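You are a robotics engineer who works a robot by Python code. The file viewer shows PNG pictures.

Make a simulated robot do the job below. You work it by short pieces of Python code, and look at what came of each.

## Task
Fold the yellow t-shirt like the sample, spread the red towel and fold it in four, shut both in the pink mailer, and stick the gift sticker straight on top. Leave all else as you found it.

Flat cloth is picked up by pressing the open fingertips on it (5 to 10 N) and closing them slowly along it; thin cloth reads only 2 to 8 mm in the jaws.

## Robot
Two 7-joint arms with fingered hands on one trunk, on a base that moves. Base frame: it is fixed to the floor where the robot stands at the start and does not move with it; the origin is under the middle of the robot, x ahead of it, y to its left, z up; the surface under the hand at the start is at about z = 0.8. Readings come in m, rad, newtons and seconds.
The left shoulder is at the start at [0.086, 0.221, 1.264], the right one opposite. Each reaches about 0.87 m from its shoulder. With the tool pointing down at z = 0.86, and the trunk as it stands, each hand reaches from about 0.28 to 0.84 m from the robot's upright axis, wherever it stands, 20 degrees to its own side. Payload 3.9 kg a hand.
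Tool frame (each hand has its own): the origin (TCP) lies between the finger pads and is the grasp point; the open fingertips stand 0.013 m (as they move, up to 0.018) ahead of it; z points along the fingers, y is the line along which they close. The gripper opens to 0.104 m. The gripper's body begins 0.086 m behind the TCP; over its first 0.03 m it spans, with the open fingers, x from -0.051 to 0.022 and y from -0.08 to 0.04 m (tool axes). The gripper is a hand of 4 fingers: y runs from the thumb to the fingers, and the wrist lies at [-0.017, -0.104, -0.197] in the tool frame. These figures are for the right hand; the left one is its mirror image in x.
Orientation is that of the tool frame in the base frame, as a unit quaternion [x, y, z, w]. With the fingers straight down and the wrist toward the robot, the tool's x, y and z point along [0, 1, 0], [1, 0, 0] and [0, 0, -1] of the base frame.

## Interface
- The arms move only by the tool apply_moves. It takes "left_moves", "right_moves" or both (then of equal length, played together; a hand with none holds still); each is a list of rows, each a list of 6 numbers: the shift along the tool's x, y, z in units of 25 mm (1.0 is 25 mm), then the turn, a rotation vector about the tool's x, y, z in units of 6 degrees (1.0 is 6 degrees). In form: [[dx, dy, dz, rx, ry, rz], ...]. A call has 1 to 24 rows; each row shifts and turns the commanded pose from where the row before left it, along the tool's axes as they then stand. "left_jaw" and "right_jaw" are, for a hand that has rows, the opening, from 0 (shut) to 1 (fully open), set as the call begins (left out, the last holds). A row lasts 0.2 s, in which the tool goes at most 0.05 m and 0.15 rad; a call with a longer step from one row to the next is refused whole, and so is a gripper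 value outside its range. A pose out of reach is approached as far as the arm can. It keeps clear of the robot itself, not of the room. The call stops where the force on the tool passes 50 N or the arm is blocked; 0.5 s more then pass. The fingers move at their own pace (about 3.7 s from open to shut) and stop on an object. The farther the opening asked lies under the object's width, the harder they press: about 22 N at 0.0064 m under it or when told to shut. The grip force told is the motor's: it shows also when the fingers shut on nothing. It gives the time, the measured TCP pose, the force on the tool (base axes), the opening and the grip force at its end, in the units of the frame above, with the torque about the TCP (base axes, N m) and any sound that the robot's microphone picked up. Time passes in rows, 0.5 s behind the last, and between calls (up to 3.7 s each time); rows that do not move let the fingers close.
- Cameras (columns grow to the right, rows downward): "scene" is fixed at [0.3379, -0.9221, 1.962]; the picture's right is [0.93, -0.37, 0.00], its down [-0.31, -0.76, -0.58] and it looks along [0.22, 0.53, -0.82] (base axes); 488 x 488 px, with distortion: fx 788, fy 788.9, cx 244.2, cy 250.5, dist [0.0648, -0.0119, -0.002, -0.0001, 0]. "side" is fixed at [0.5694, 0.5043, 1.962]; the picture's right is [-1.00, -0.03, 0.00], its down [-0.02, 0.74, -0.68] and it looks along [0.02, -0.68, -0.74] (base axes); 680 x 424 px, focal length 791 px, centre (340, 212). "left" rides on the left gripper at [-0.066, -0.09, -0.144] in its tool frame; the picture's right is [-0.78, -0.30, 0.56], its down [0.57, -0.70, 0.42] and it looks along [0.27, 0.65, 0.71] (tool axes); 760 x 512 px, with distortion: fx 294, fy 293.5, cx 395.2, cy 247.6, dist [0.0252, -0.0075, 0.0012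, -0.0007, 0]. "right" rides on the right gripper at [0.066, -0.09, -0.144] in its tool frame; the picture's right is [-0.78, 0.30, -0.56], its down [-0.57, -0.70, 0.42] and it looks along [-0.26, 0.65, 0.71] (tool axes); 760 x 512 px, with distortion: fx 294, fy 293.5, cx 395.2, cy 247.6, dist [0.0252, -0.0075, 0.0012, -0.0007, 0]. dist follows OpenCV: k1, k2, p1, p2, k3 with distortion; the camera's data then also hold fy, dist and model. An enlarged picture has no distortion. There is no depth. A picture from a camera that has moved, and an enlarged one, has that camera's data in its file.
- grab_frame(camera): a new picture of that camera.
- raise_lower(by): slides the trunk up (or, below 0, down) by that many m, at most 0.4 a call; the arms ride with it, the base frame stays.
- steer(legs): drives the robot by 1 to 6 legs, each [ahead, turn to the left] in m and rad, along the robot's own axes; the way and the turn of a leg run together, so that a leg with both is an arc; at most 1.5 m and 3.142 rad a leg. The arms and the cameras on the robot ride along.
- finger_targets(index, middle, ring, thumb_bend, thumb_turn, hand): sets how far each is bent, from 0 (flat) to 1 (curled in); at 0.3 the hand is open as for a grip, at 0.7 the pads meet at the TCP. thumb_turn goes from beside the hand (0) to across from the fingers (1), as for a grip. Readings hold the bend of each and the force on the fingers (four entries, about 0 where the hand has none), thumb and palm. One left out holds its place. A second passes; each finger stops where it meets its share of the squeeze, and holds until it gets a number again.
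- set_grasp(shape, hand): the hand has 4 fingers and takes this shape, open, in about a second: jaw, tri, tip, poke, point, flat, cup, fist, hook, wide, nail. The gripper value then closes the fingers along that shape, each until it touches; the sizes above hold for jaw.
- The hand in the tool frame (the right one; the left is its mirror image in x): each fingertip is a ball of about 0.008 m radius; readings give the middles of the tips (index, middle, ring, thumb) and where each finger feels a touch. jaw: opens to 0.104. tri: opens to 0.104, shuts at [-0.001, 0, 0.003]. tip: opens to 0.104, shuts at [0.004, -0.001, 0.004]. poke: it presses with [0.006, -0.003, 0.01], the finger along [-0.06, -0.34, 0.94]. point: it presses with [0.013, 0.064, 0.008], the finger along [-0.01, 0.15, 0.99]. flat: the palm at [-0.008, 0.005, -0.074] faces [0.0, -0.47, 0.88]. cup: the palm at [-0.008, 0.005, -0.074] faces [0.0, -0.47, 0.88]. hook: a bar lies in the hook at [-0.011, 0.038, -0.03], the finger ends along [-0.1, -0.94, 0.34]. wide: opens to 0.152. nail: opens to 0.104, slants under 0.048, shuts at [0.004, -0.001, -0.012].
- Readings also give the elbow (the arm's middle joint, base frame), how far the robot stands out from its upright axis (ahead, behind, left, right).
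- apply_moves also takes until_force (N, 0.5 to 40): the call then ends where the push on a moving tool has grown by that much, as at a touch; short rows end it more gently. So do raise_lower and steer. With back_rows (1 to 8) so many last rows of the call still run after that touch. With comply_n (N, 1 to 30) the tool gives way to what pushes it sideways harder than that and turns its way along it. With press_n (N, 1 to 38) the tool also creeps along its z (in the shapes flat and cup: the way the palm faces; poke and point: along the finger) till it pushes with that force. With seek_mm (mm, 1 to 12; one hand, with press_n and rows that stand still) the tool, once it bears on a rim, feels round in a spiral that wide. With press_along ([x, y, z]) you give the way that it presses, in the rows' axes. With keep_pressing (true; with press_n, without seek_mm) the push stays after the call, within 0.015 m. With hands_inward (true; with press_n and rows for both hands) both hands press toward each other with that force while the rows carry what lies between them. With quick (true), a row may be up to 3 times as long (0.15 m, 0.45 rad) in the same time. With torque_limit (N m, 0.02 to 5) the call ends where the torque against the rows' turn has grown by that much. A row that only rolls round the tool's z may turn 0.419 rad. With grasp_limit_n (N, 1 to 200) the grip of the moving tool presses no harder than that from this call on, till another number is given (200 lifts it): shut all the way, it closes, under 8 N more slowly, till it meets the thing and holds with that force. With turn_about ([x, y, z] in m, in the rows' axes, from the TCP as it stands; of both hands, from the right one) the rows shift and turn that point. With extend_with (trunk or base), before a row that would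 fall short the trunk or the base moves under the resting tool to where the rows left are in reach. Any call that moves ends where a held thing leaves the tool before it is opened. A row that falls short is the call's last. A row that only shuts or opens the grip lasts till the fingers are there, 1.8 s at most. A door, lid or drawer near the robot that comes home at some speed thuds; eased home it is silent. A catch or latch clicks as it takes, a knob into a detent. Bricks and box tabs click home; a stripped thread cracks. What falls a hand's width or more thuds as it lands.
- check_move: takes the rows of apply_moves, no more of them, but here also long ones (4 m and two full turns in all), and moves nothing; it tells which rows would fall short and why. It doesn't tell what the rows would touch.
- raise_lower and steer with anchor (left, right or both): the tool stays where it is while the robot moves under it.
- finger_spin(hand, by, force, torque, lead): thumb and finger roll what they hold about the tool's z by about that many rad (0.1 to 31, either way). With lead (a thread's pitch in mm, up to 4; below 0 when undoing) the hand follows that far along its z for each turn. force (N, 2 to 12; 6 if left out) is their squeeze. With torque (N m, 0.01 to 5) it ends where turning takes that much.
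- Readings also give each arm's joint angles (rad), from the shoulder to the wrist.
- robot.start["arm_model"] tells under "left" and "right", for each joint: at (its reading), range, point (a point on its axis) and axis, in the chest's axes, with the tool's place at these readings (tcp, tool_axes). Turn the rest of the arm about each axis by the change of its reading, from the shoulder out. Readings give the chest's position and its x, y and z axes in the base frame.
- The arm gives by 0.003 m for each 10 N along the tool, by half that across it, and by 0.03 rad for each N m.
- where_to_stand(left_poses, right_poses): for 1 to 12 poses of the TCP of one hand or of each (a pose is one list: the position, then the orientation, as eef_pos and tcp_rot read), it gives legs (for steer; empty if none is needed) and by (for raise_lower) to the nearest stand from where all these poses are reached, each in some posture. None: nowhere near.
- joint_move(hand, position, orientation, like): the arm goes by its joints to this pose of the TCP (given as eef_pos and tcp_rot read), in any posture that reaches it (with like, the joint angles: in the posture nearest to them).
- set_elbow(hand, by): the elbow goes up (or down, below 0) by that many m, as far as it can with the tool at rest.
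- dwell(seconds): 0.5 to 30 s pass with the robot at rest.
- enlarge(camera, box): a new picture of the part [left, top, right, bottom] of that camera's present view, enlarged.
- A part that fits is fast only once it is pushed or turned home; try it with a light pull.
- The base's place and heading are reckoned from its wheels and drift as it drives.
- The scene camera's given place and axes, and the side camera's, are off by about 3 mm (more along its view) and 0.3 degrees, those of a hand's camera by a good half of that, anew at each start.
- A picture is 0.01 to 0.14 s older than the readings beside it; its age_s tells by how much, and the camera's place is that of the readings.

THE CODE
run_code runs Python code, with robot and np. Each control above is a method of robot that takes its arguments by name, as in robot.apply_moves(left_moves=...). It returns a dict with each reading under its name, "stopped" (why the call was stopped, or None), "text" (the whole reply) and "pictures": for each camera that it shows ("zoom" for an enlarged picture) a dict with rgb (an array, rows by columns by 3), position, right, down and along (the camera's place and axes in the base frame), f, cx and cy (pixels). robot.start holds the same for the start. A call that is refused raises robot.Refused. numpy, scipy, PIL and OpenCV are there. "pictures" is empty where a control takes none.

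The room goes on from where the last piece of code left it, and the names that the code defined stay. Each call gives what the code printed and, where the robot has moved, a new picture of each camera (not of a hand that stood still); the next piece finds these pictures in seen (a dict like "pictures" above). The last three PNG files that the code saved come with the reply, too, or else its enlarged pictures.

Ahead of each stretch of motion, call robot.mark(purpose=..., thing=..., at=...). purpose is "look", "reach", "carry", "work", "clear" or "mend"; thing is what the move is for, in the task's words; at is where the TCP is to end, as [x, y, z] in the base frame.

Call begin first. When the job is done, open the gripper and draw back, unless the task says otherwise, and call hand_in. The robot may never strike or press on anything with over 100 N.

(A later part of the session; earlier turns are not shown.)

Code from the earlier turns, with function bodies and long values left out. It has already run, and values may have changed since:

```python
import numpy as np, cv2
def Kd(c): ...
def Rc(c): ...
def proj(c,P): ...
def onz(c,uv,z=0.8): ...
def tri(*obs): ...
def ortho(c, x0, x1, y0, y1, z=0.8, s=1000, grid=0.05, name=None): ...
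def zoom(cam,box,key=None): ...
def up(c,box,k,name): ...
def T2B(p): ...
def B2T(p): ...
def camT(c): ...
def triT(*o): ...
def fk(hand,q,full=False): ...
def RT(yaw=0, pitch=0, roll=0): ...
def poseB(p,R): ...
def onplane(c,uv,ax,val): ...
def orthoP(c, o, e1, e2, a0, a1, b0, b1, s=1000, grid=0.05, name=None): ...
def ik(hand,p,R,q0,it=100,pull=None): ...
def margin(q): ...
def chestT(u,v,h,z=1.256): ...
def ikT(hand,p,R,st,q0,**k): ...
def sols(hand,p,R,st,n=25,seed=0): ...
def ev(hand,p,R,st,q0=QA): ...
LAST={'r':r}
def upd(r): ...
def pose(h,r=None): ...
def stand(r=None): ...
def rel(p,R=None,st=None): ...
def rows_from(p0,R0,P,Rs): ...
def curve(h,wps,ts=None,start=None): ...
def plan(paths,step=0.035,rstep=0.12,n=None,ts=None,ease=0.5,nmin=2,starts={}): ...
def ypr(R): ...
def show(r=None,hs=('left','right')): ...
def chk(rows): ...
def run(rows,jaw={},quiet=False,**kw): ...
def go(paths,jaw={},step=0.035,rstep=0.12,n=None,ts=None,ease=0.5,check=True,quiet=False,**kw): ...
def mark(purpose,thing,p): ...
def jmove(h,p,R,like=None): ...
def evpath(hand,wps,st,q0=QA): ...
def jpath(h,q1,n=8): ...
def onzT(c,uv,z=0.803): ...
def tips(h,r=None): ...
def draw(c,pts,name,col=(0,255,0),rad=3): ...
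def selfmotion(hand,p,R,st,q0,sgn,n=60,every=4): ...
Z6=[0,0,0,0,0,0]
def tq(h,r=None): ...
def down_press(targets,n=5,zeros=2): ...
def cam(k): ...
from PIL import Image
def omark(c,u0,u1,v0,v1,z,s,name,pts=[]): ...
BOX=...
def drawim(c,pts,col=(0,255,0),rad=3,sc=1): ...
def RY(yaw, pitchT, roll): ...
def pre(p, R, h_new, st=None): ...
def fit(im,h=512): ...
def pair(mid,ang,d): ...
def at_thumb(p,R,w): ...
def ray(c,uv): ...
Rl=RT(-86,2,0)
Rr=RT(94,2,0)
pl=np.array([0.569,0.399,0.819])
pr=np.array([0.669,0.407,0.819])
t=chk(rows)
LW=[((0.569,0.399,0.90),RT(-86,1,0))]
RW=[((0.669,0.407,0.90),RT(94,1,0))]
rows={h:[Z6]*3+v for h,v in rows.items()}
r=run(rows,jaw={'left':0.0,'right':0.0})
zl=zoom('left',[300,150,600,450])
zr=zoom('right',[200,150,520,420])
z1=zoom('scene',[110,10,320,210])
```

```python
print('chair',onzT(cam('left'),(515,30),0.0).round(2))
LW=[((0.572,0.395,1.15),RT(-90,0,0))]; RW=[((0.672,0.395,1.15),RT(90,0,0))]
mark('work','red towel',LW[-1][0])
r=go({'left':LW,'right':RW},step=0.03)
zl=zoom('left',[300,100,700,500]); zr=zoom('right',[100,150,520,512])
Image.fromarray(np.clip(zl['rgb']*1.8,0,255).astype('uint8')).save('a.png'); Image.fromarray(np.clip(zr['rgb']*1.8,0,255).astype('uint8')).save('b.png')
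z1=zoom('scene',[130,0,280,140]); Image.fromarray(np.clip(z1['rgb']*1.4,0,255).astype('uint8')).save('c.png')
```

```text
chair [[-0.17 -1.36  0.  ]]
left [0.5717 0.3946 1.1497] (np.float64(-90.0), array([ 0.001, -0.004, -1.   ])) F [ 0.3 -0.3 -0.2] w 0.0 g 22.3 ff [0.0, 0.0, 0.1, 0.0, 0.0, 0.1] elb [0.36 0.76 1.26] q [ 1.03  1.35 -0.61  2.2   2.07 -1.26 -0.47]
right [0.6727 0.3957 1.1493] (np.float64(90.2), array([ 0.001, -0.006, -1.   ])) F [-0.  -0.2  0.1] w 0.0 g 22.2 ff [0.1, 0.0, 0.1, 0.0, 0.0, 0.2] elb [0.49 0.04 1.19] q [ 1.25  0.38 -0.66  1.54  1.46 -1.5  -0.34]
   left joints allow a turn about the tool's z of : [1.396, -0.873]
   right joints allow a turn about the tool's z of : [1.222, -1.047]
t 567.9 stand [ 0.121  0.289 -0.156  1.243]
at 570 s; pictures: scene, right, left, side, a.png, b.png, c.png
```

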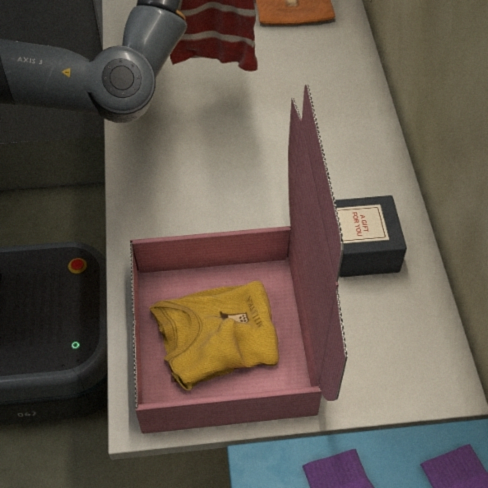

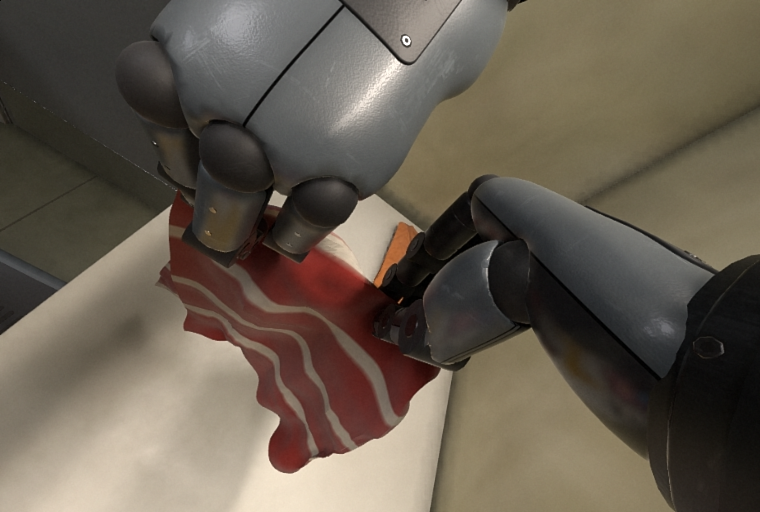

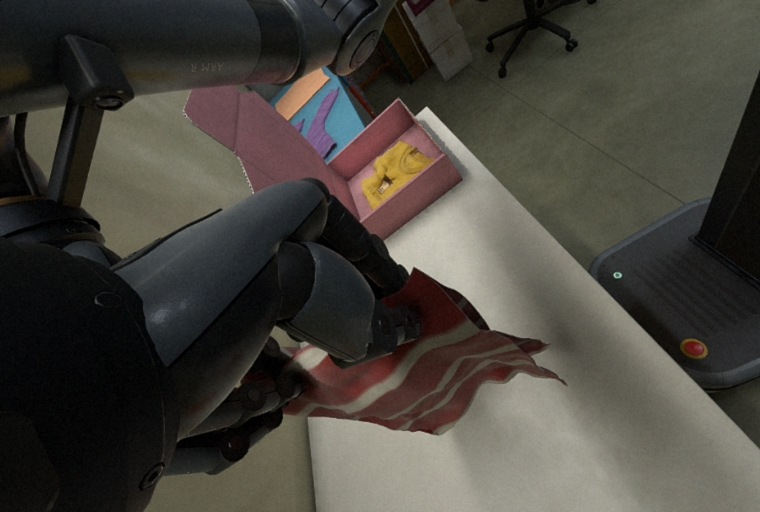

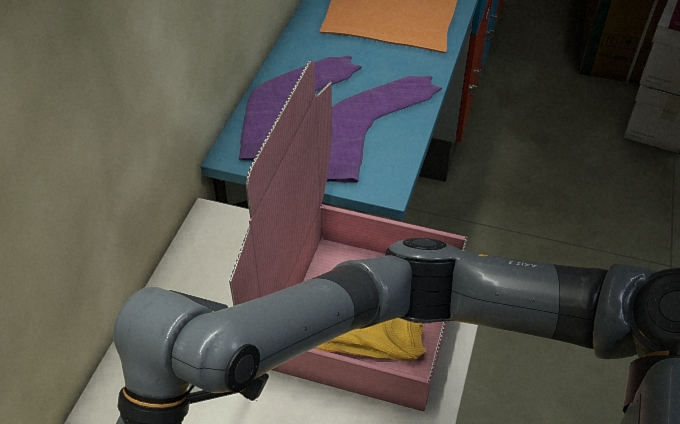

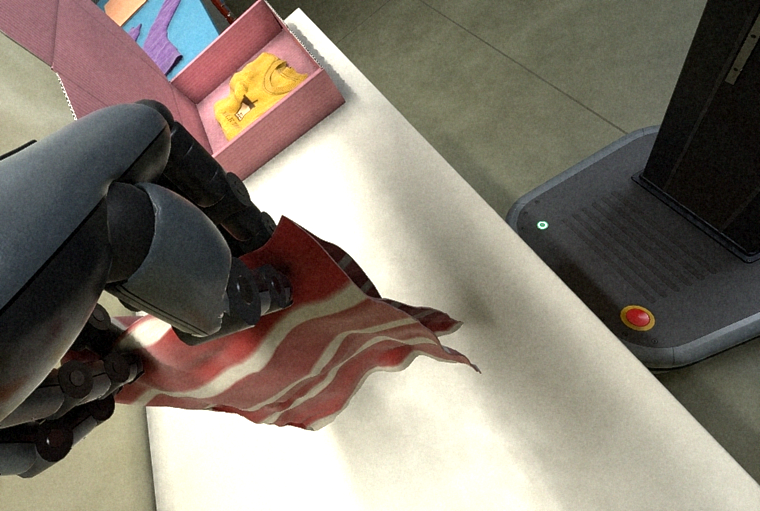

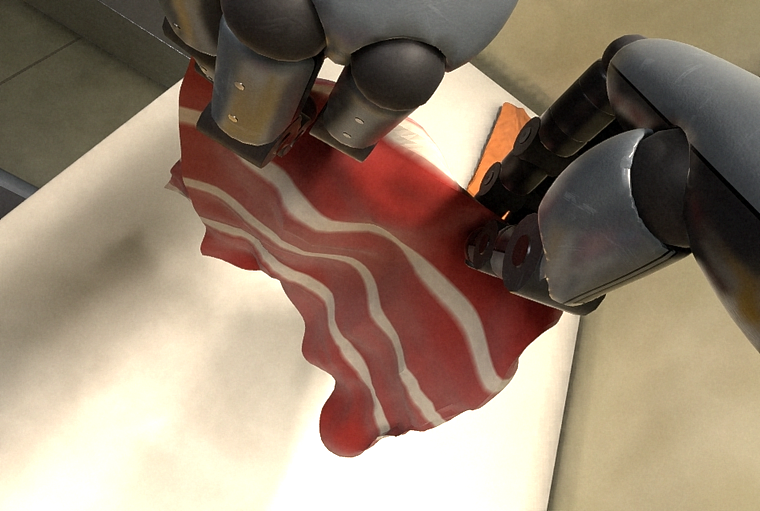

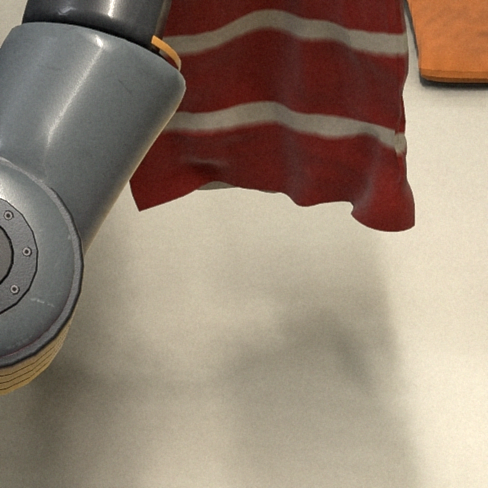

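```python
st=stand(); tgt=np.array([0.08,-0.155]); d=tgt-np.array(st[:2]); hd=np.arctan2(d[1],d[0])
legs=[[0,float(hd-np.radians(st[2]))],[float(np.linalg.norm(d)),0],[0,float(-hd)]]; print(legs)
mark('carry','red towel',(0.531,-0.049,1.15))
r=upd(robot.steer(legs=legs)); show(r)
```

```text
[[0, -1.65911554875809], [0.44580485735169806, 0], [0, 1.6618441854469745]]
left [ 0.5327 -0.0404  1.1496] (np.float64(-89.9), array([-0.003,  0.004, -1.   ])) F [ 1.2 -0.3 -0.2] w 0.0 g 22.1 ff [0.1, 0.0, 0.0, 0.0, 0.0, 0.0] elb [0.32 0.32 1.26] q [ 1.03  1.34 -0.62  2.2   2.07 -1.26 -0.46]
right [ 0.6337 -0.0389  1.1493] (np.float64(90.5), array([-0.001, -0.006, -1.   ])) F [-0.7  0.4 -0.1] w 0.0 g 21.9 ff [0.0, 0.0, 0.0, 0.0, 0.0, 0.0] elb [ 0.46 -0.39  1.19] q [ 1.25  0.38 -0.66  1.54  1.46 -1.51 -0.34]
t 580.3 stand [ 0.086 -0.148 -0.5    1.243]
at 581 s; pictures: scene, right, left, side
```

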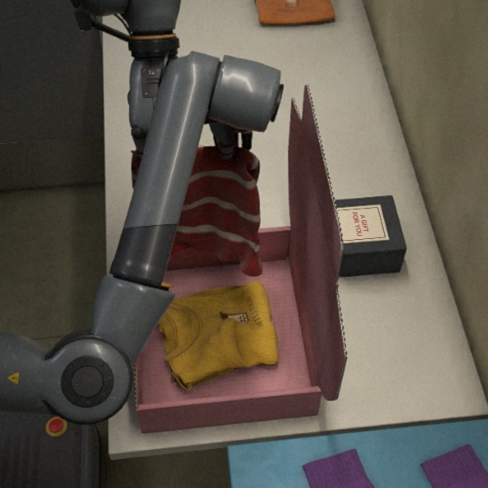

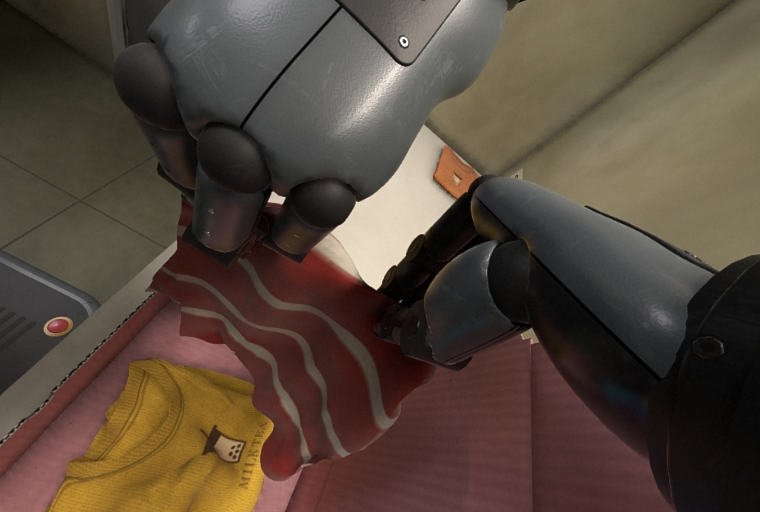

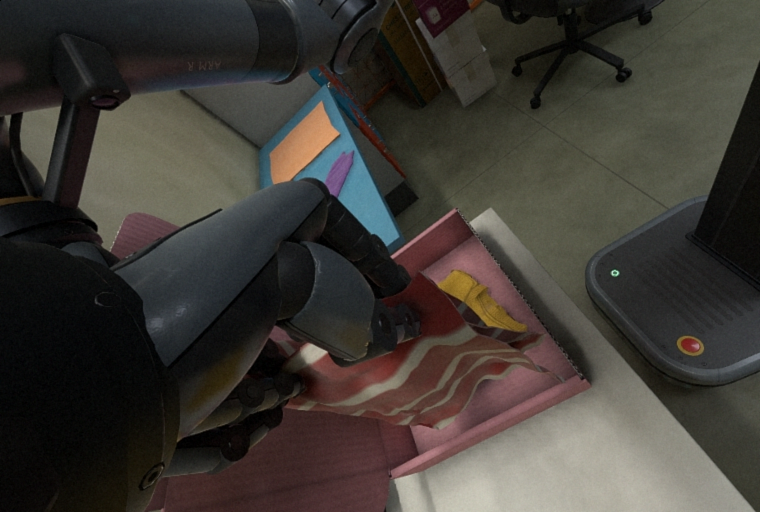

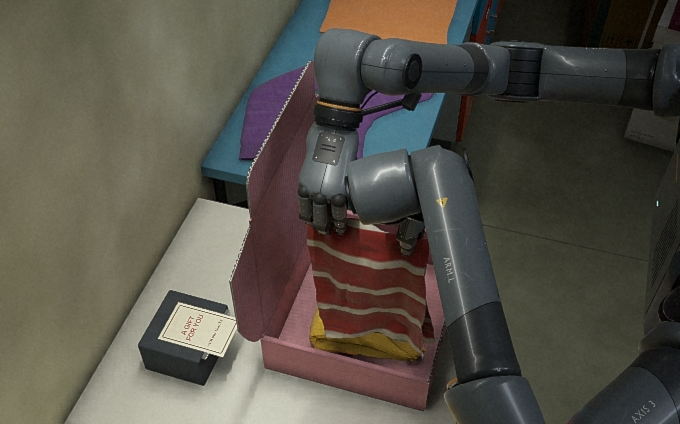

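```python
print(BOX)
cl=cam('left'); cr=cam('right'); cd=cam('side'); cs=cam('scene')
zl=zoom('left',[360,180,620,500]); 
P=[(0.470,-0.003,0.888),(0.470,-0.307,0.888),(0.744,-0.003,0.888),(0.744,-0.307,0.888)]
im=drawim(zl,P); Image.fromarray(np.clip(im*1.5,0,255).astype('uint8')).save('a.png')
zd=zoom('side',[240,170,480,420]); im=drawim(zd,P+list(tips('left'))+list(tips('right'))); Image.fromarray(np.clip(im*1.3,0,255).astype('uint8')).save('b.png')
zs=zoom('scene',[110,110,350,440]); im=drawim(zs,P+list(tips('left'))+list(tips('right'))); Image.fromarray(np.clip(im*1.3,0,255).astype('uint8')).save('c.png')
```

```text
[[ 0.47  -0.003  0.888]
 [ 0.47  -0.307  0.888]
 [ 0.744 -0.307  0.888]
 [ 0.744 -0.003  0.888]
 [ 0.47  -0.003  0.8  ]
 [ 0.744 -0.015  1.157]
 [ 0.744 -0.296  1.157]
 [ 0.418 -0.336  0.8  ]]
at 583 s; pictures: a.png, b.png, c.png
```

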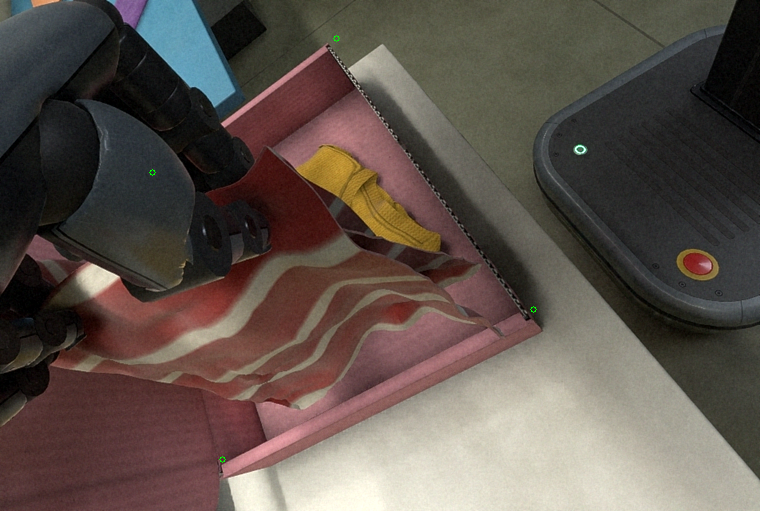

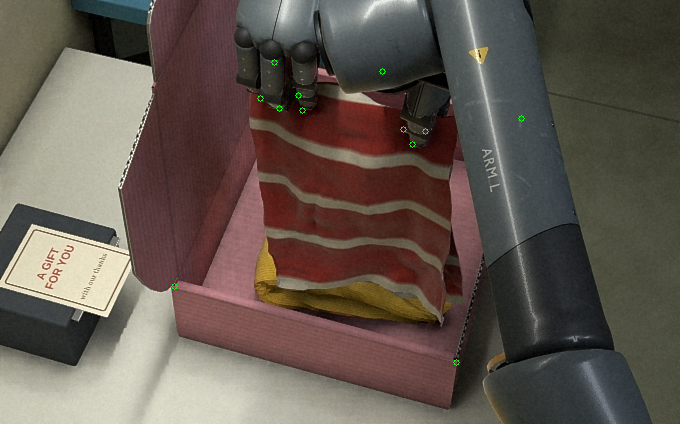

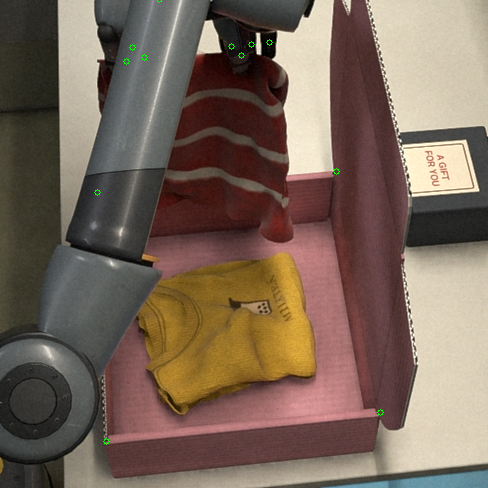

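```python
for nm,uv in [('FL out',(541,327)),('FL in',(520,315)),('FR out',(328,44)),('BL out',(224,478)),('BL in',(219,461))]:
    print(nm,onzT(zl,uv,0.888).round(4))
print('table corner',onzT(zl,(383,45),0.80).round(4))
cr=cam('right')
print('right cam front rim',[onzT(cr,uv,0.888).round(4) for uv in [(5,438),(80,368),(150,297)]])
print('near corner L leg',triT((zl,(503,336)),(zd,(443,327))),'far corner L leg',triT((zl,(305,407)),(zd,(276,288))))
print('near corner R leg',triT((zl,(481,265)),(zd,(461,302))))
print('far R leg',triT((cr,(290,472)),(zs,(278,241))))
```

```text
FL out [[0.4724 0.0081 0.888 ]]
FL in [[ 0.4791 -0.0032  0.888 ]]
FR out [[ 0.4804 -0.3069  0.888 ]]
BL out [[0.7465 0.0092 0.888 ]]
BL in [[ 0.7474 -0.0029  0.888 ]]
table corner [[ 0.4299 -0.3295  0.8   ]]
right cam front rim [array([[ 0.4785, -0.1746,  0.888 ]]), array([[ 0.4799, -0.1162,  0.888 ]]), array([[ 0.4768, -0.0375,  0.888 ]])]
near corner L leg (array([0.4877, 0.0118, 0.9626]), [0.0033, 0.0033]) far corner L leg (array([ 0.6411, -0.0061,  0.9235]), [0.0018, 0.0018])
near corner R leg (array([ 0.4779, -0.0295,  0.9439]), [0.0015, 0.0015])
far R leg (array([ 0.6718, -0.1297,  0.9564]), [0.0125, 0.0125])
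at 583 s; pictures: none, as the robot has not moved
```

```python
def both(v,z,a,un=0.558): return ((un,v,z),RT(-90,-a,0)),((un+0.101,v,z),RT(90,a,0))
Wp=[both(0.03,1.14,12,0.545),both(0.07,1.085,20,0.55),both(0.045,1.042,22,0.555),both(-0.045,1.025,22),both(-0.115,0.985,22)]
LW=[w[0] for w in Wp]; RW=[w[1] for w in Wp]
rows=plan({'left':LW,'right':RW},step=0.024,ts=[0.24,0.44,0.58,0.8,1.0],ease=0.3); print(len(rows['left'])); t=chk(rows); print(t)
st=stand()
evpath('left',LW,st,np.array(LAST['r']['left_joint angles'])); evpath('right',RW,st,np.array(LAST['r']['right_joint angles']))
if 'short' not in t:
    mark('carry','red towel',LW[-1][0])
    r=run(rows)
    zd=zoom('side',[220,170,480,424]); Image.fromarray(np.clip(zd['rgb']*1.3,0,255).astype('uint8')).save('a.png')
    zs=zoom('scene',[110,150,350,440]); Image.fromarray(np.clip(zs['rgb']*1.3,0,255).astype('uint8')).save('b.png')
```

```text
22
every row is in reach
   left [0.545 0.03  1.14 ] e0.000 m0.35 j4 axis0.50 elb[0.31 0.33 1.28] q[ 1.1  1.4 -0.7  2.2  2.  -1.4 -0.5]
   left [0.55  0.07  1.085] e0.000 m0.33 j4 axis0.50 elb[0.3  0.33 1.29] q[ 1.1  1.5 -0.8  2.2  1.9 -1.4 -0.6]
   left [0.555 0.045 1.042] e0.000 m0.32 j4 axis0.50 elb[0.33 0.32 1.27] q[ 1.1  1.4 -1.   2.2  1.8 -1.3 -0.5]
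   left [ 0.558 -0.045  1.025] e0.000 m0.37 j4 axis0.48 elb[0.38 0.28 1.26] q[ 1.2  1.1 -1.1  2.1  1.6 -1.3 -0.3]
   left [ 0.558 -0.115  0.985] e0.000 m0.47 j4 axis0.46 elb[0.42 0.23 1.23] q[ 1.2  0.9 -1.2  2.   1.5 -1.3 -0.2]
   right [0.646 0.03  1.14 ] e0.000 m0.78 j2 axis0.44 elb[ 0.46 -0.38  1.21] q[ 1.3  0.4 -0.8  1.4  1.6 -1.2 -0.4]
   right [0.651 0.07  1.085] e0.000 m0.66 j2 axis0.42 elb[ 0.45 -0.36  1.16] q[ 1.2  0.3 -0.8  1.4  1.5 -1.  -0.5]
   right [0.656 0.045 1.042] e0.000 m0.69 j2 axis0.42 elb[ 0.44 -0.38  1.13] q[ 1.1  0.3 -0.8  1.4  1.5 -1.  -0.6]
   right [ 0.659 -0.045  1.025] e0.000 m0.85 j2 axis0.44 elb[ 0.41 -0.44  1.11] q[ 0.9  0.5 -0.7  1.6  1.6 -1.1 -0.7]
   right [ 0.659 -0.115  0.985] e0.000 m0.87 j6 axis0.44 elb[ 0.38 -0.48  1.08] q[ 0.8  0.5 -0.6  1.6  1.6 -1.1 -0.8]
left [ 0.5591 -0.1161  0.9848] (np.float64(-89.9), array([ 0.002,  0.375, -0.927])) F [ 1.4 -0.3  0.2] w 0.0 g 21.6 ff [0.0, 0.1, 0.0, 0.0, 0.1, 0.0] elb [0.41 0.22 1.19] q [ 1.11  0.83 -1.09  2.02  1.42 -1.39 -0.22]
right [ 0.659  -0.1158  0.9847] (np.float64(90.0), array([ 0.002,  0.377, -0.926])) F [-1.5  0.2  0.6] w 0.0 g 21.2 ff [0.1, 0.1, 0.0, 0.0, 0.1, 0.0] elb [ 0.38 -0.47  1.07] q [ 0.74  0.5  -0.55  1.58  1.6  -1.18 -0.85]
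   left joints allow a turn about the tool's z of : [1.222, -2.618]
   right joints allow a turn about the tool's z of : [1.222, -2.094]
t 588.3 stand [ 0.086 -0.148 -0.5    1.242]
at 589 s; pictures: scene, right, left, side, a.png, b.png
```

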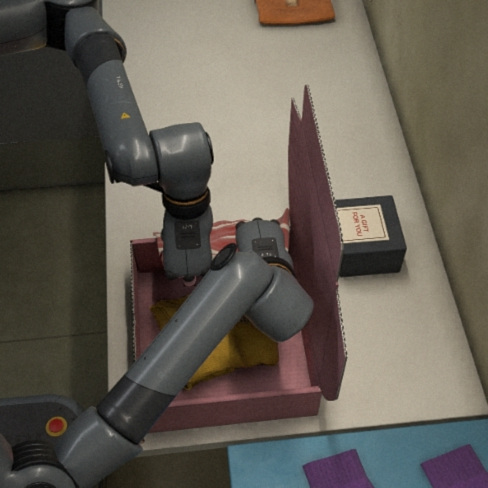

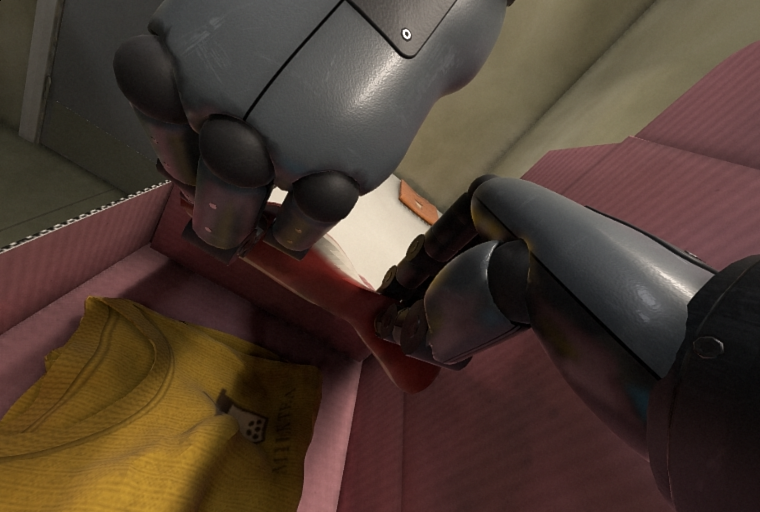

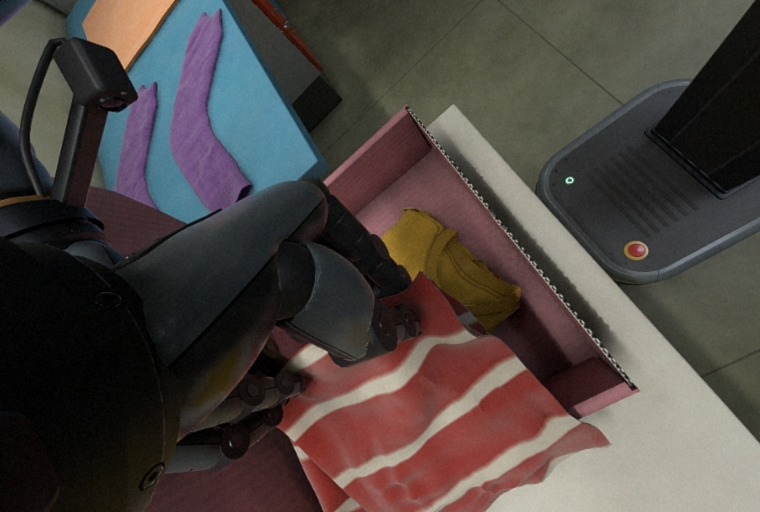

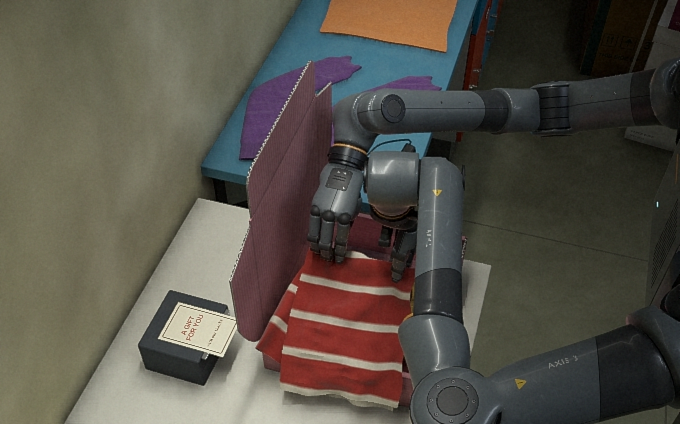

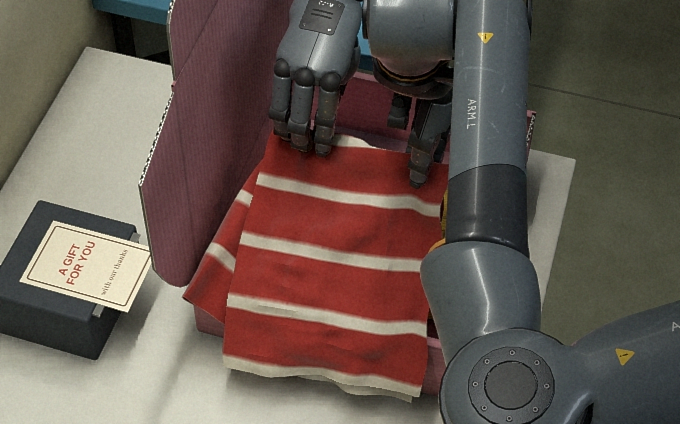

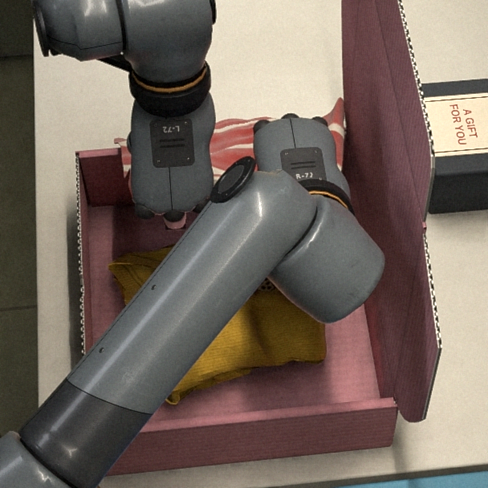

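```python
for nm,uv in [('upper far',(223,366)),('upper near',(421,396)),('lower far',(183,297)),('upper far s2',(228,298)),('upper near s2',(428,340)),('far s4',(258,180)),('far top',(272,140))]:
    print(nm,[onzT(zd,uv,z).round(3) for z in (0.87,0.89,0.91,0.95)])
print('lower far',triT((zd,(183,297)),(zs,(342,99))))
cl=cam('left')
print('upper near',triT((zd,(421,396)),(cl,(610,443))), triT((zs,(115,139)),(cl,(610,443))))
zl=zoom('left',[400,260,660,512]); Image.fromarray(np.clip(zl['rgb']*1.5,0,255).astype('uint8')).save('a.png')
zr=zoom('right',[200,190,480,420]); Image.fromarray(np.clip(zr['rgb']*2.2,0,255).astype('uint8')).save('b.png')
zd2=zoom('side',[240,240,420,424]); Image.fromarray(np.clip(zd2['rgb']*1.4,0,255).astype('uint8')).save('c.png')
```

```text
upper far [array([[0.689, 0.065, 0.87 ]]), array([[0.684, 0.076, 0.89 ]]), array([[0.679, 0.086, 0.91 ]]), array([[0.669, 0.107, 0.95 ]])]
upper near [array([[0.505, 0.041, 0.87 ]]), array([[0.504, 0.051, 0.89 ]]), array([[0.502, 0.062, 0.91 ]]), array([[0.499, 0.084, 0.95 ]])]
lower far [array([[0.752, 0.006, 0.87 ]]), array([[0.746, 0.018, 0.89 ]]), array([[0.74 , 0.029, 0.91 ]]), array([[0.727, 0.052, 0.95 ]])]
upper far s2 [array([[ 0.71 , -0.006,  0.87 ]]), array([[0.705, 0.006, 0.89 ]]), array([[0.699, 0.018, 0.91 ]]), array([[0.688, 0.041, 0.95 ]])]
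upper near s2 [array([[ 0.514, -0.018,  0.87 ]]), array([[ 0.512, -0.006,  0.89 ]]), array([[0.51 , 0.006, 0.91 ]]), array([[0.506, 0.03 , 0.95 ]])]
far s4 [array([[ 0.73 , -0.151,  0.87 ]]), array([[ 0.724, -0.137,  0.89 ]]), array([[ 0.718, -0.122,  0.91 ]]), array([[ 0.707, -0.093,  0.95 ]])]
far top [array([[ 0.733, -0.207,  0.87 ]]), array([[ 0.728, -0.191,  0.89 ]]), array([[ 0.722, -0.176,  0.91 ]]), array([[ 0.71 , -0.145,  0.95 ]])]
lower far (array([0.7415, 0.024 , 0.901 ]), [0.0011, 0.0011])
upper near (array([0.5087, 0.0358, 0.8616]), [0.0026, 0.0026]) (array([0.5092, 0.0405, 0.8475]), [0.0033, 0.0033])
at 589 s; pictures: a.png, b.png, c.png
```

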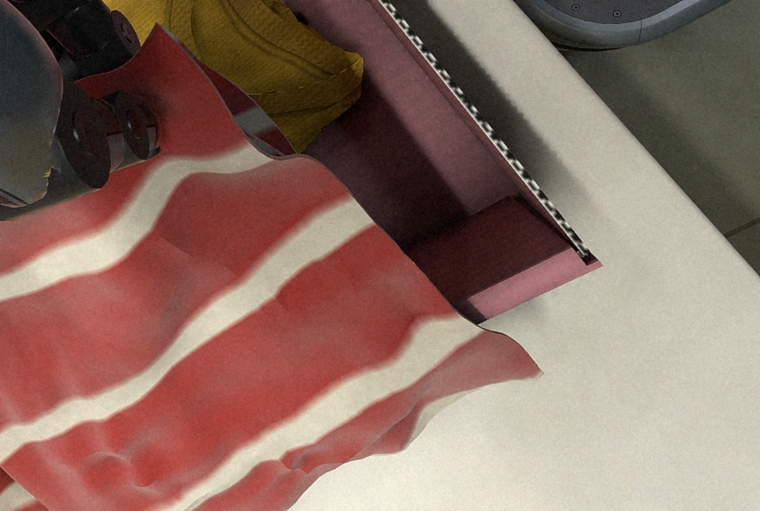

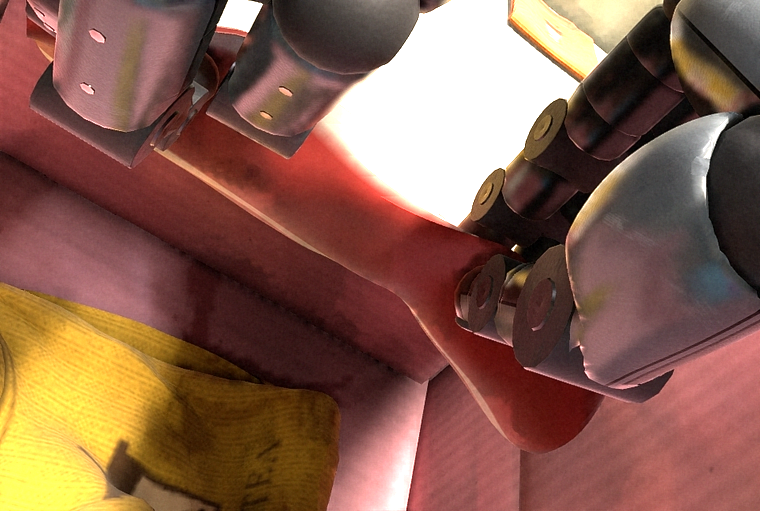

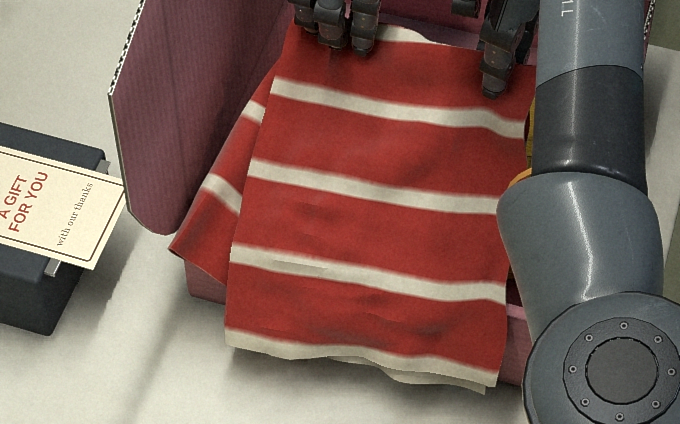

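```python
Wp=[both(-0.165,0.945,21),both(-0.21,0.915,18),both(-0.236,0.905,15)]
LW=[w[0] for w in Wp]; RW=[w[1] for w in Wp]
mark('carry','red towel',LW[-1][0])
r=go({'left':LW,'right':RW},step=0.018,ease=0.3)
zd=zoom('side',[220,170,480,424]); Image.fromarray(np.clip(zd['rgb']*1.3,0,255).astype('uint8')).save('a.png')
zs=zoom('scene',[110,200,350,440]); Image.fromarray(np.clip(zs['rgb']*1.3,0,255).astype('uint8')).save('b.png')
```

```text
left [ 0.5575 -0.236   0.9048] (np.float64(-90.1), array([-0.002,  0.266, -0.964])) F [ 2.2 -0.5 -0.2] w 0.0 g 22.3 ff [0.0, 0.1, 0.0, 0.0, 0.0, 0.1] elb [0.43 0.13 1.14] q [ 1.08  0.49 -1.22  1.74  1.23 -1.2  -0.18]
right [ 0.6584 -0.2368  0.9052] (np.float64(90.0), array([ 0.003,  0.259, -0.966])) F [-2.4  0.8  0.3] w 0.0 g 22.2 ff [0.0, 0.0, 0.1, 0.1, 0.1, 0.0] elb [ 0.35 -0.52  1.07] q [ 0.62  0.65 -0.52  1.52  1.64 -1.26 -1.07]
   left joints allow a turn about the tool's z of : [1.047, -1.92]
   right joints allow a turn about the tool's z of : [1.222, -2.094]
t 591.1 stand [ 0.086 -0.148 -0.5    1.243]
at 591 s; pictures: scene, right, left, side, a.png, b.png
```

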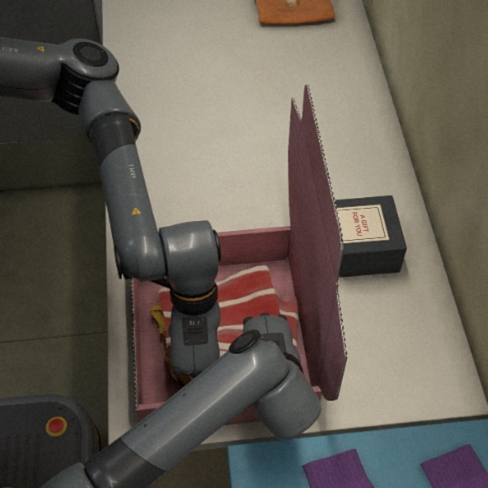

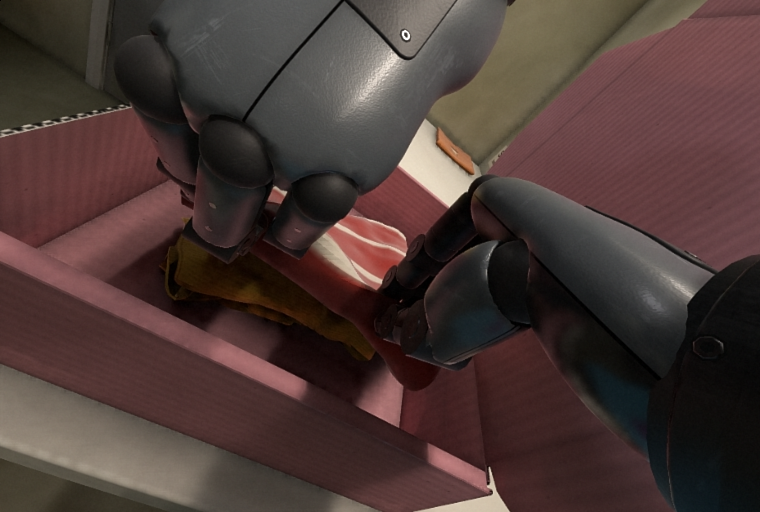

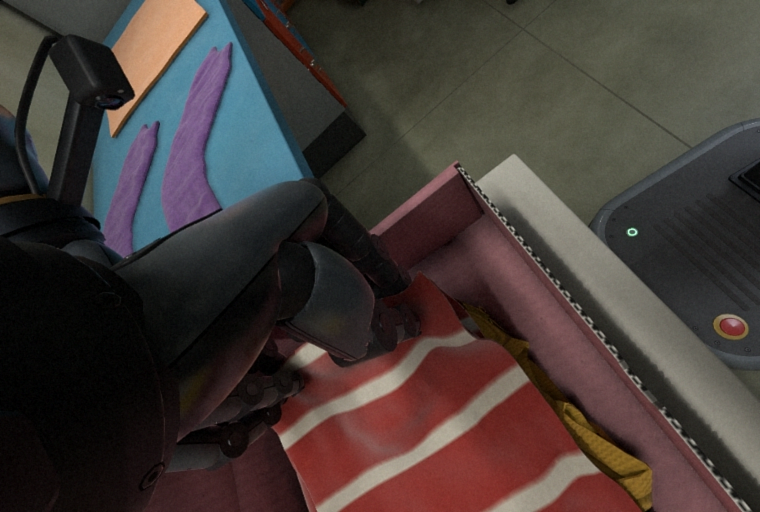

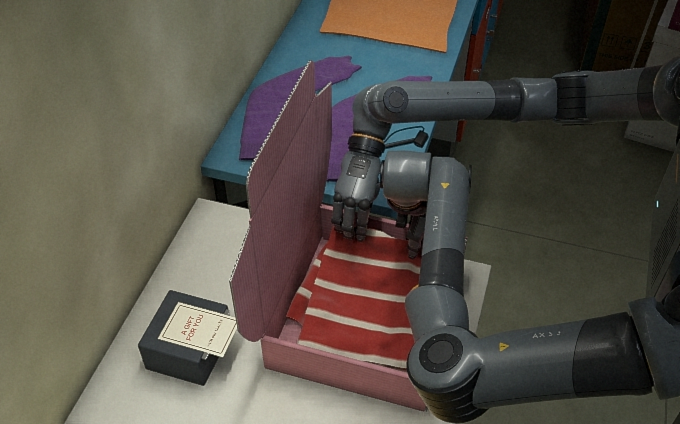

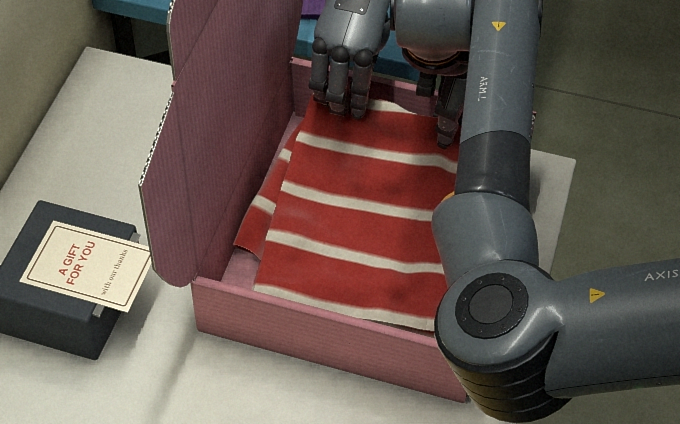

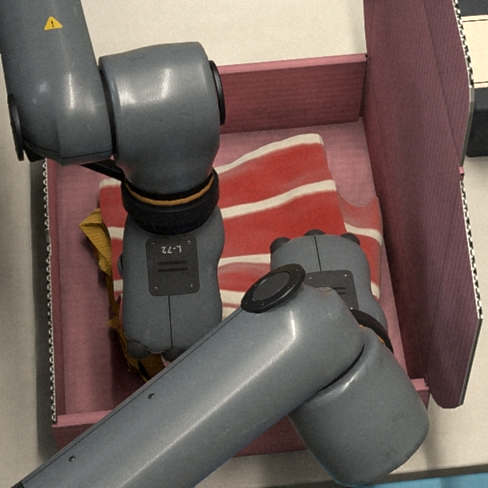

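```python
print('upper far',triT((zd,(254,289)),(zs,(320,136))))
print('lower far',triT((zd,(233,244)),(zs,(377,197))))
print('upper far s2',triT((zd,(268,236)),(zs,(333,185))))
print('upper near',[onzT(zs,(99,181),z).round(3) for z in (0.83,0.85)])
print(tips('left').round(3),tips('right').round(3))
zd2=zoom('side',[270,220,420,380]); Image.fromarray(np.clip(zd2['rgb']*1.4,0,255).astype('uint8')).save('a.png')
zs2=zoom('scene',[230,250,320,350]); Image.fromarray(np.clip(zs2['rgb']*1.3,0,255).astype('uint8')).save('b.png')
zr=zoom('right',[140,170,480,420]); Image.fromarray(np.clip(zr['rgb']*2.4,0,255).astype('uint8')).save('c.png')
```

```text
upper far (array([ 0.6981, -0.0453,  0.8334]), [0.0007, 0.0007])
lower far (array([ 0.7405, -0.1009,  0.8175]), [0.0018, 0.0018])
upper far s2 (array([ 0.7018, -0.1028,  0.8458]), [0.0013, 0.0013])
upper near [array([[ 0.509, -0.068,  0.83 ]]), array([[ 0.51 , -0.081,  0.85 ]])]
[[ 0.551 -0.239  0.9  ]
 [ 0.568 -0.236  0.901]
 [ 0.588 -0.248  0.968]
 [ 0.558 -0.223  0.905]] [[ 0.651 -0.233  0.902]
 [ 0.67  -0.231  0.901]
 [ 0.687 -0.235  0.904]
 [ 0.659 -0.246  0.901]]
at 591 s; pictures: a.png, b.png, c.png
```

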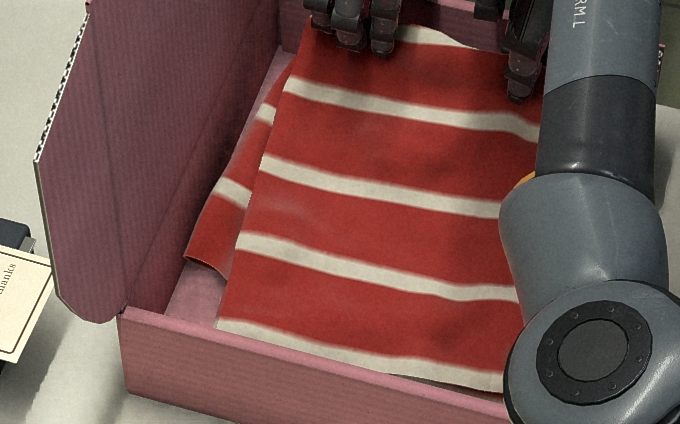

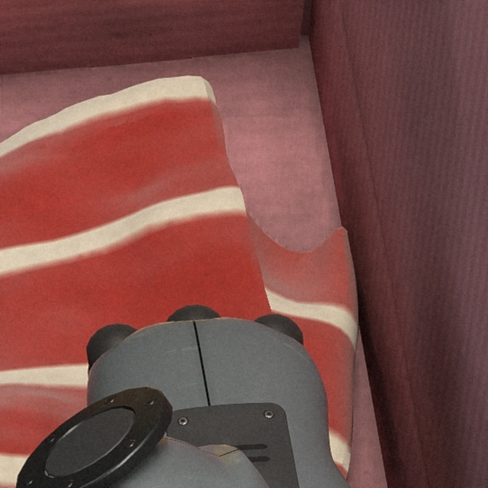

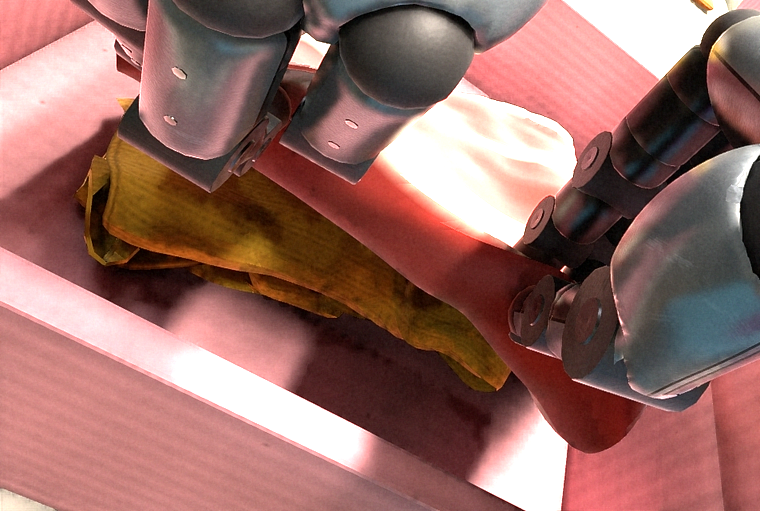

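```python
Wp=[both(-0.17,0.99,18),both(-0.09,1.085,16),both(0.0,1.135,14,0.552),both(0.07,1.09,20,0.55),both(0.045,1.042,22,0.555),both(-0.04,1.015,22),both(-0.095,0.95,22),both(-0.118,0.892,20)]
LW=[w[0] for w in Wp]; RW=[w[1] for w in Wp]
rows=plan({'left':LW,'right':RW},step=0.03,ease=0.3); N=len(rows['left']); print(N); t=chk({h:v[:24] for h,v in rows.items()}); print(t)
if 'short' not in t:
    mark('mend','red towel',LW[-1][0])
    r=run(rows)
    zd=zoom('side',[220,200,480,424]); Image.fromarray(np.clip(zd['rgb']*1.3,0,255).astype('uint8')).save('a.png')
    zs=zoom('scene',[110,170,330,390]); Image.fromarray(np.clip(zs['rgb']*1.3,0,255).astype('uint8')).save('b.png')
```

```text
33
every row is in reach
left [ 0.5581 -0.1179  0.8911] (np.float64(-90.0), array([-0.001,  0.342, -0.94 ])) F [ 2.  -0.5  0.1] w 0.0 g 21.8 ff [0.0, 0.0, 0.0, 0.1, 0.0, 0.0] elb [0.39 0.22 1.13] q [ 0.91  0.75 -1.13  1.93  1.22 -1.29 -0.3 ]
right [ 0.6585 -0.1176  0.8908] (np.float64(90.1), array([-0.002,  0.344, -0.939])) F [-1.4  0.3  0.6] w 0.0 g 21.8 ff [0.0, 0.0, 0.0, 0.0, 0.0, 0.1] elb [ 0.37 -0.46  1.06] q [ 0.71  0.48 -0.68  1.42  1.62 -1.08 -1.03]
   left joints allow a turn about the tool's z of : [1.222, -2.618]
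   right joints allow a turn about the tool's z of : [1.222, -1.222]
t 599.1 stand [ 0.086 -0.148 -0.5    1.243]
at 600 s; pictures: scene, right, left, side, a.png, b.png
```

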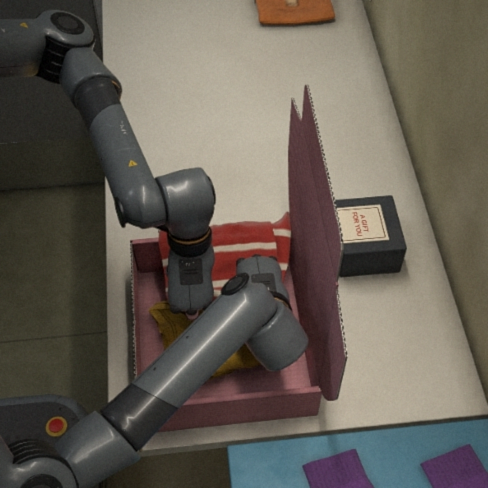

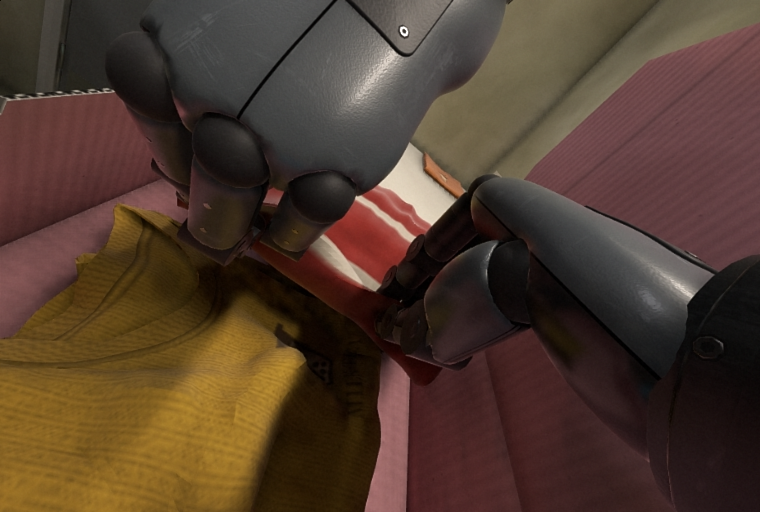

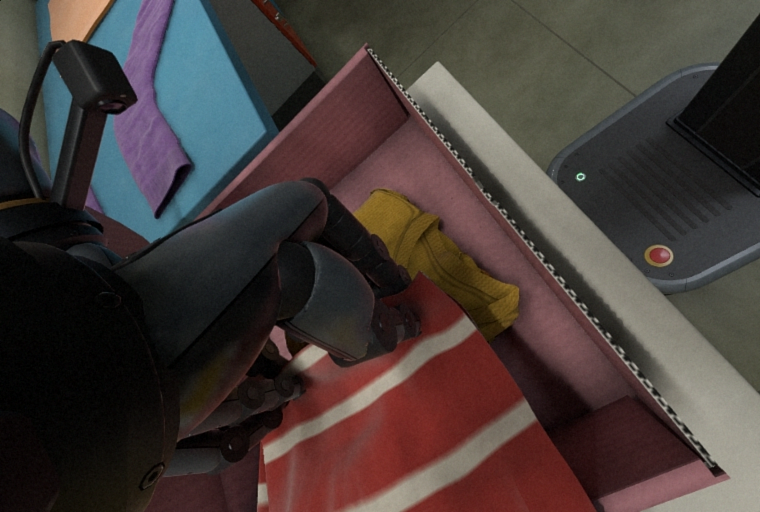

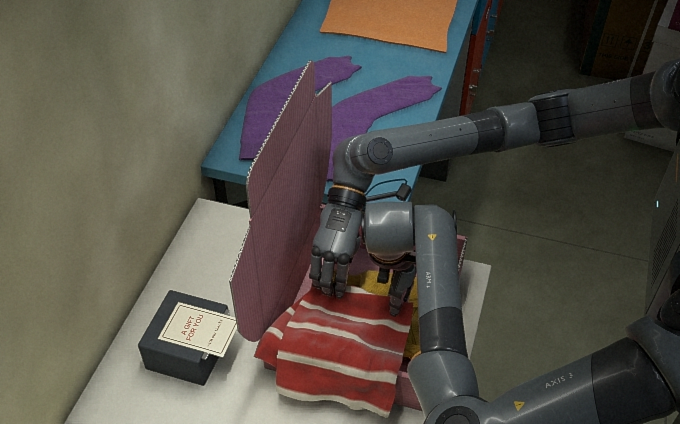

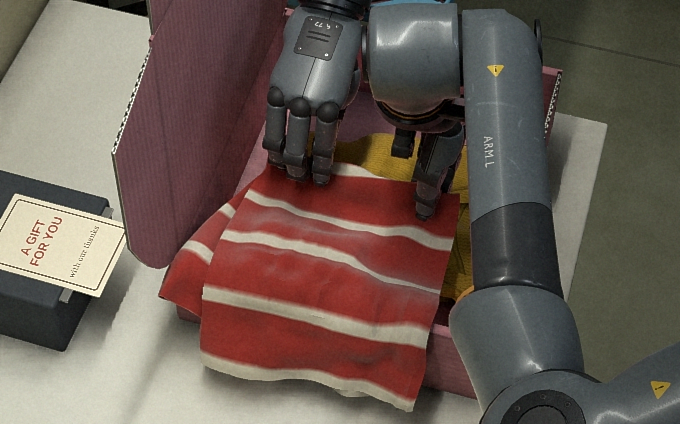

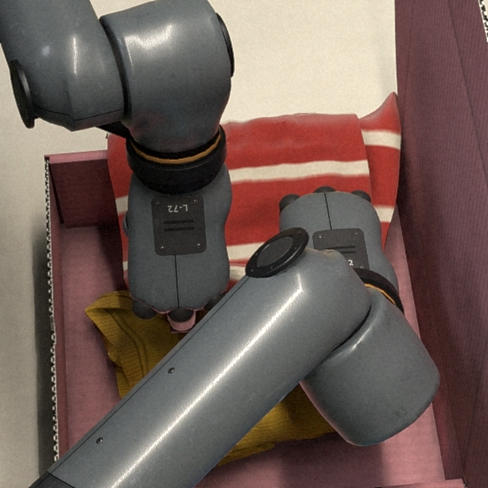

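```python
show()
zd=zoom('side',[240,300,420,424]); Image.fromarray(np.clip(zd['rgb']*1.4,0,255).astype('uint8')).save('a.png')
zs=zoom('scene',[140,190,310,300]); Image.fromarray(np.clip(zs['rgb']*1.2,0,255).astype('uint8')).save('b.png')
zl=zoom('left',[440,330,760,512]); Image.fromarray(np.clip(zl['rgb']*1.6,0,255).astype('uint8')).save('c.png')
```

```text
left [ 0.5581 -0.1179  0.8911] (np.float64(-90.0), array([-0.001,  0.342, -0.94 ])) F [ 2.  -0.5  0.1] w 0.0 g 21.8 ff [0.0, 0.0, 0.0, 0.1, 0.0, 0.0] elb [0.39 0.22 1.13] q [ 0.91  0.75 -1.13  1.93  1.22 -1.29 -0.3 ]
right [ 0.6585 -0.1176  0.8908] (np.float64(90.1), array([-0.002,  0.344, -0.939])) F [-1.4  0.3  0.6] w 0.0 g 21.8 ff [0.0, 0.0, 0.0, 0.0, 0.0, 0.1] elb [ 0.37 -0.46  1.06] q [ 0.71  0.48 -0.68  1.42  1.62 -1.08 -1.03]
   left joints allow a turn about the tool's z of : [1.222, -2.618]
   right joints allow a turn about the tool's z of : [1.222, -1.222]
t 599.1 stand [ 0.086 -0.148 -0.5    1.243]
at 600 s; pictures: a.png, b.png, c.png
```

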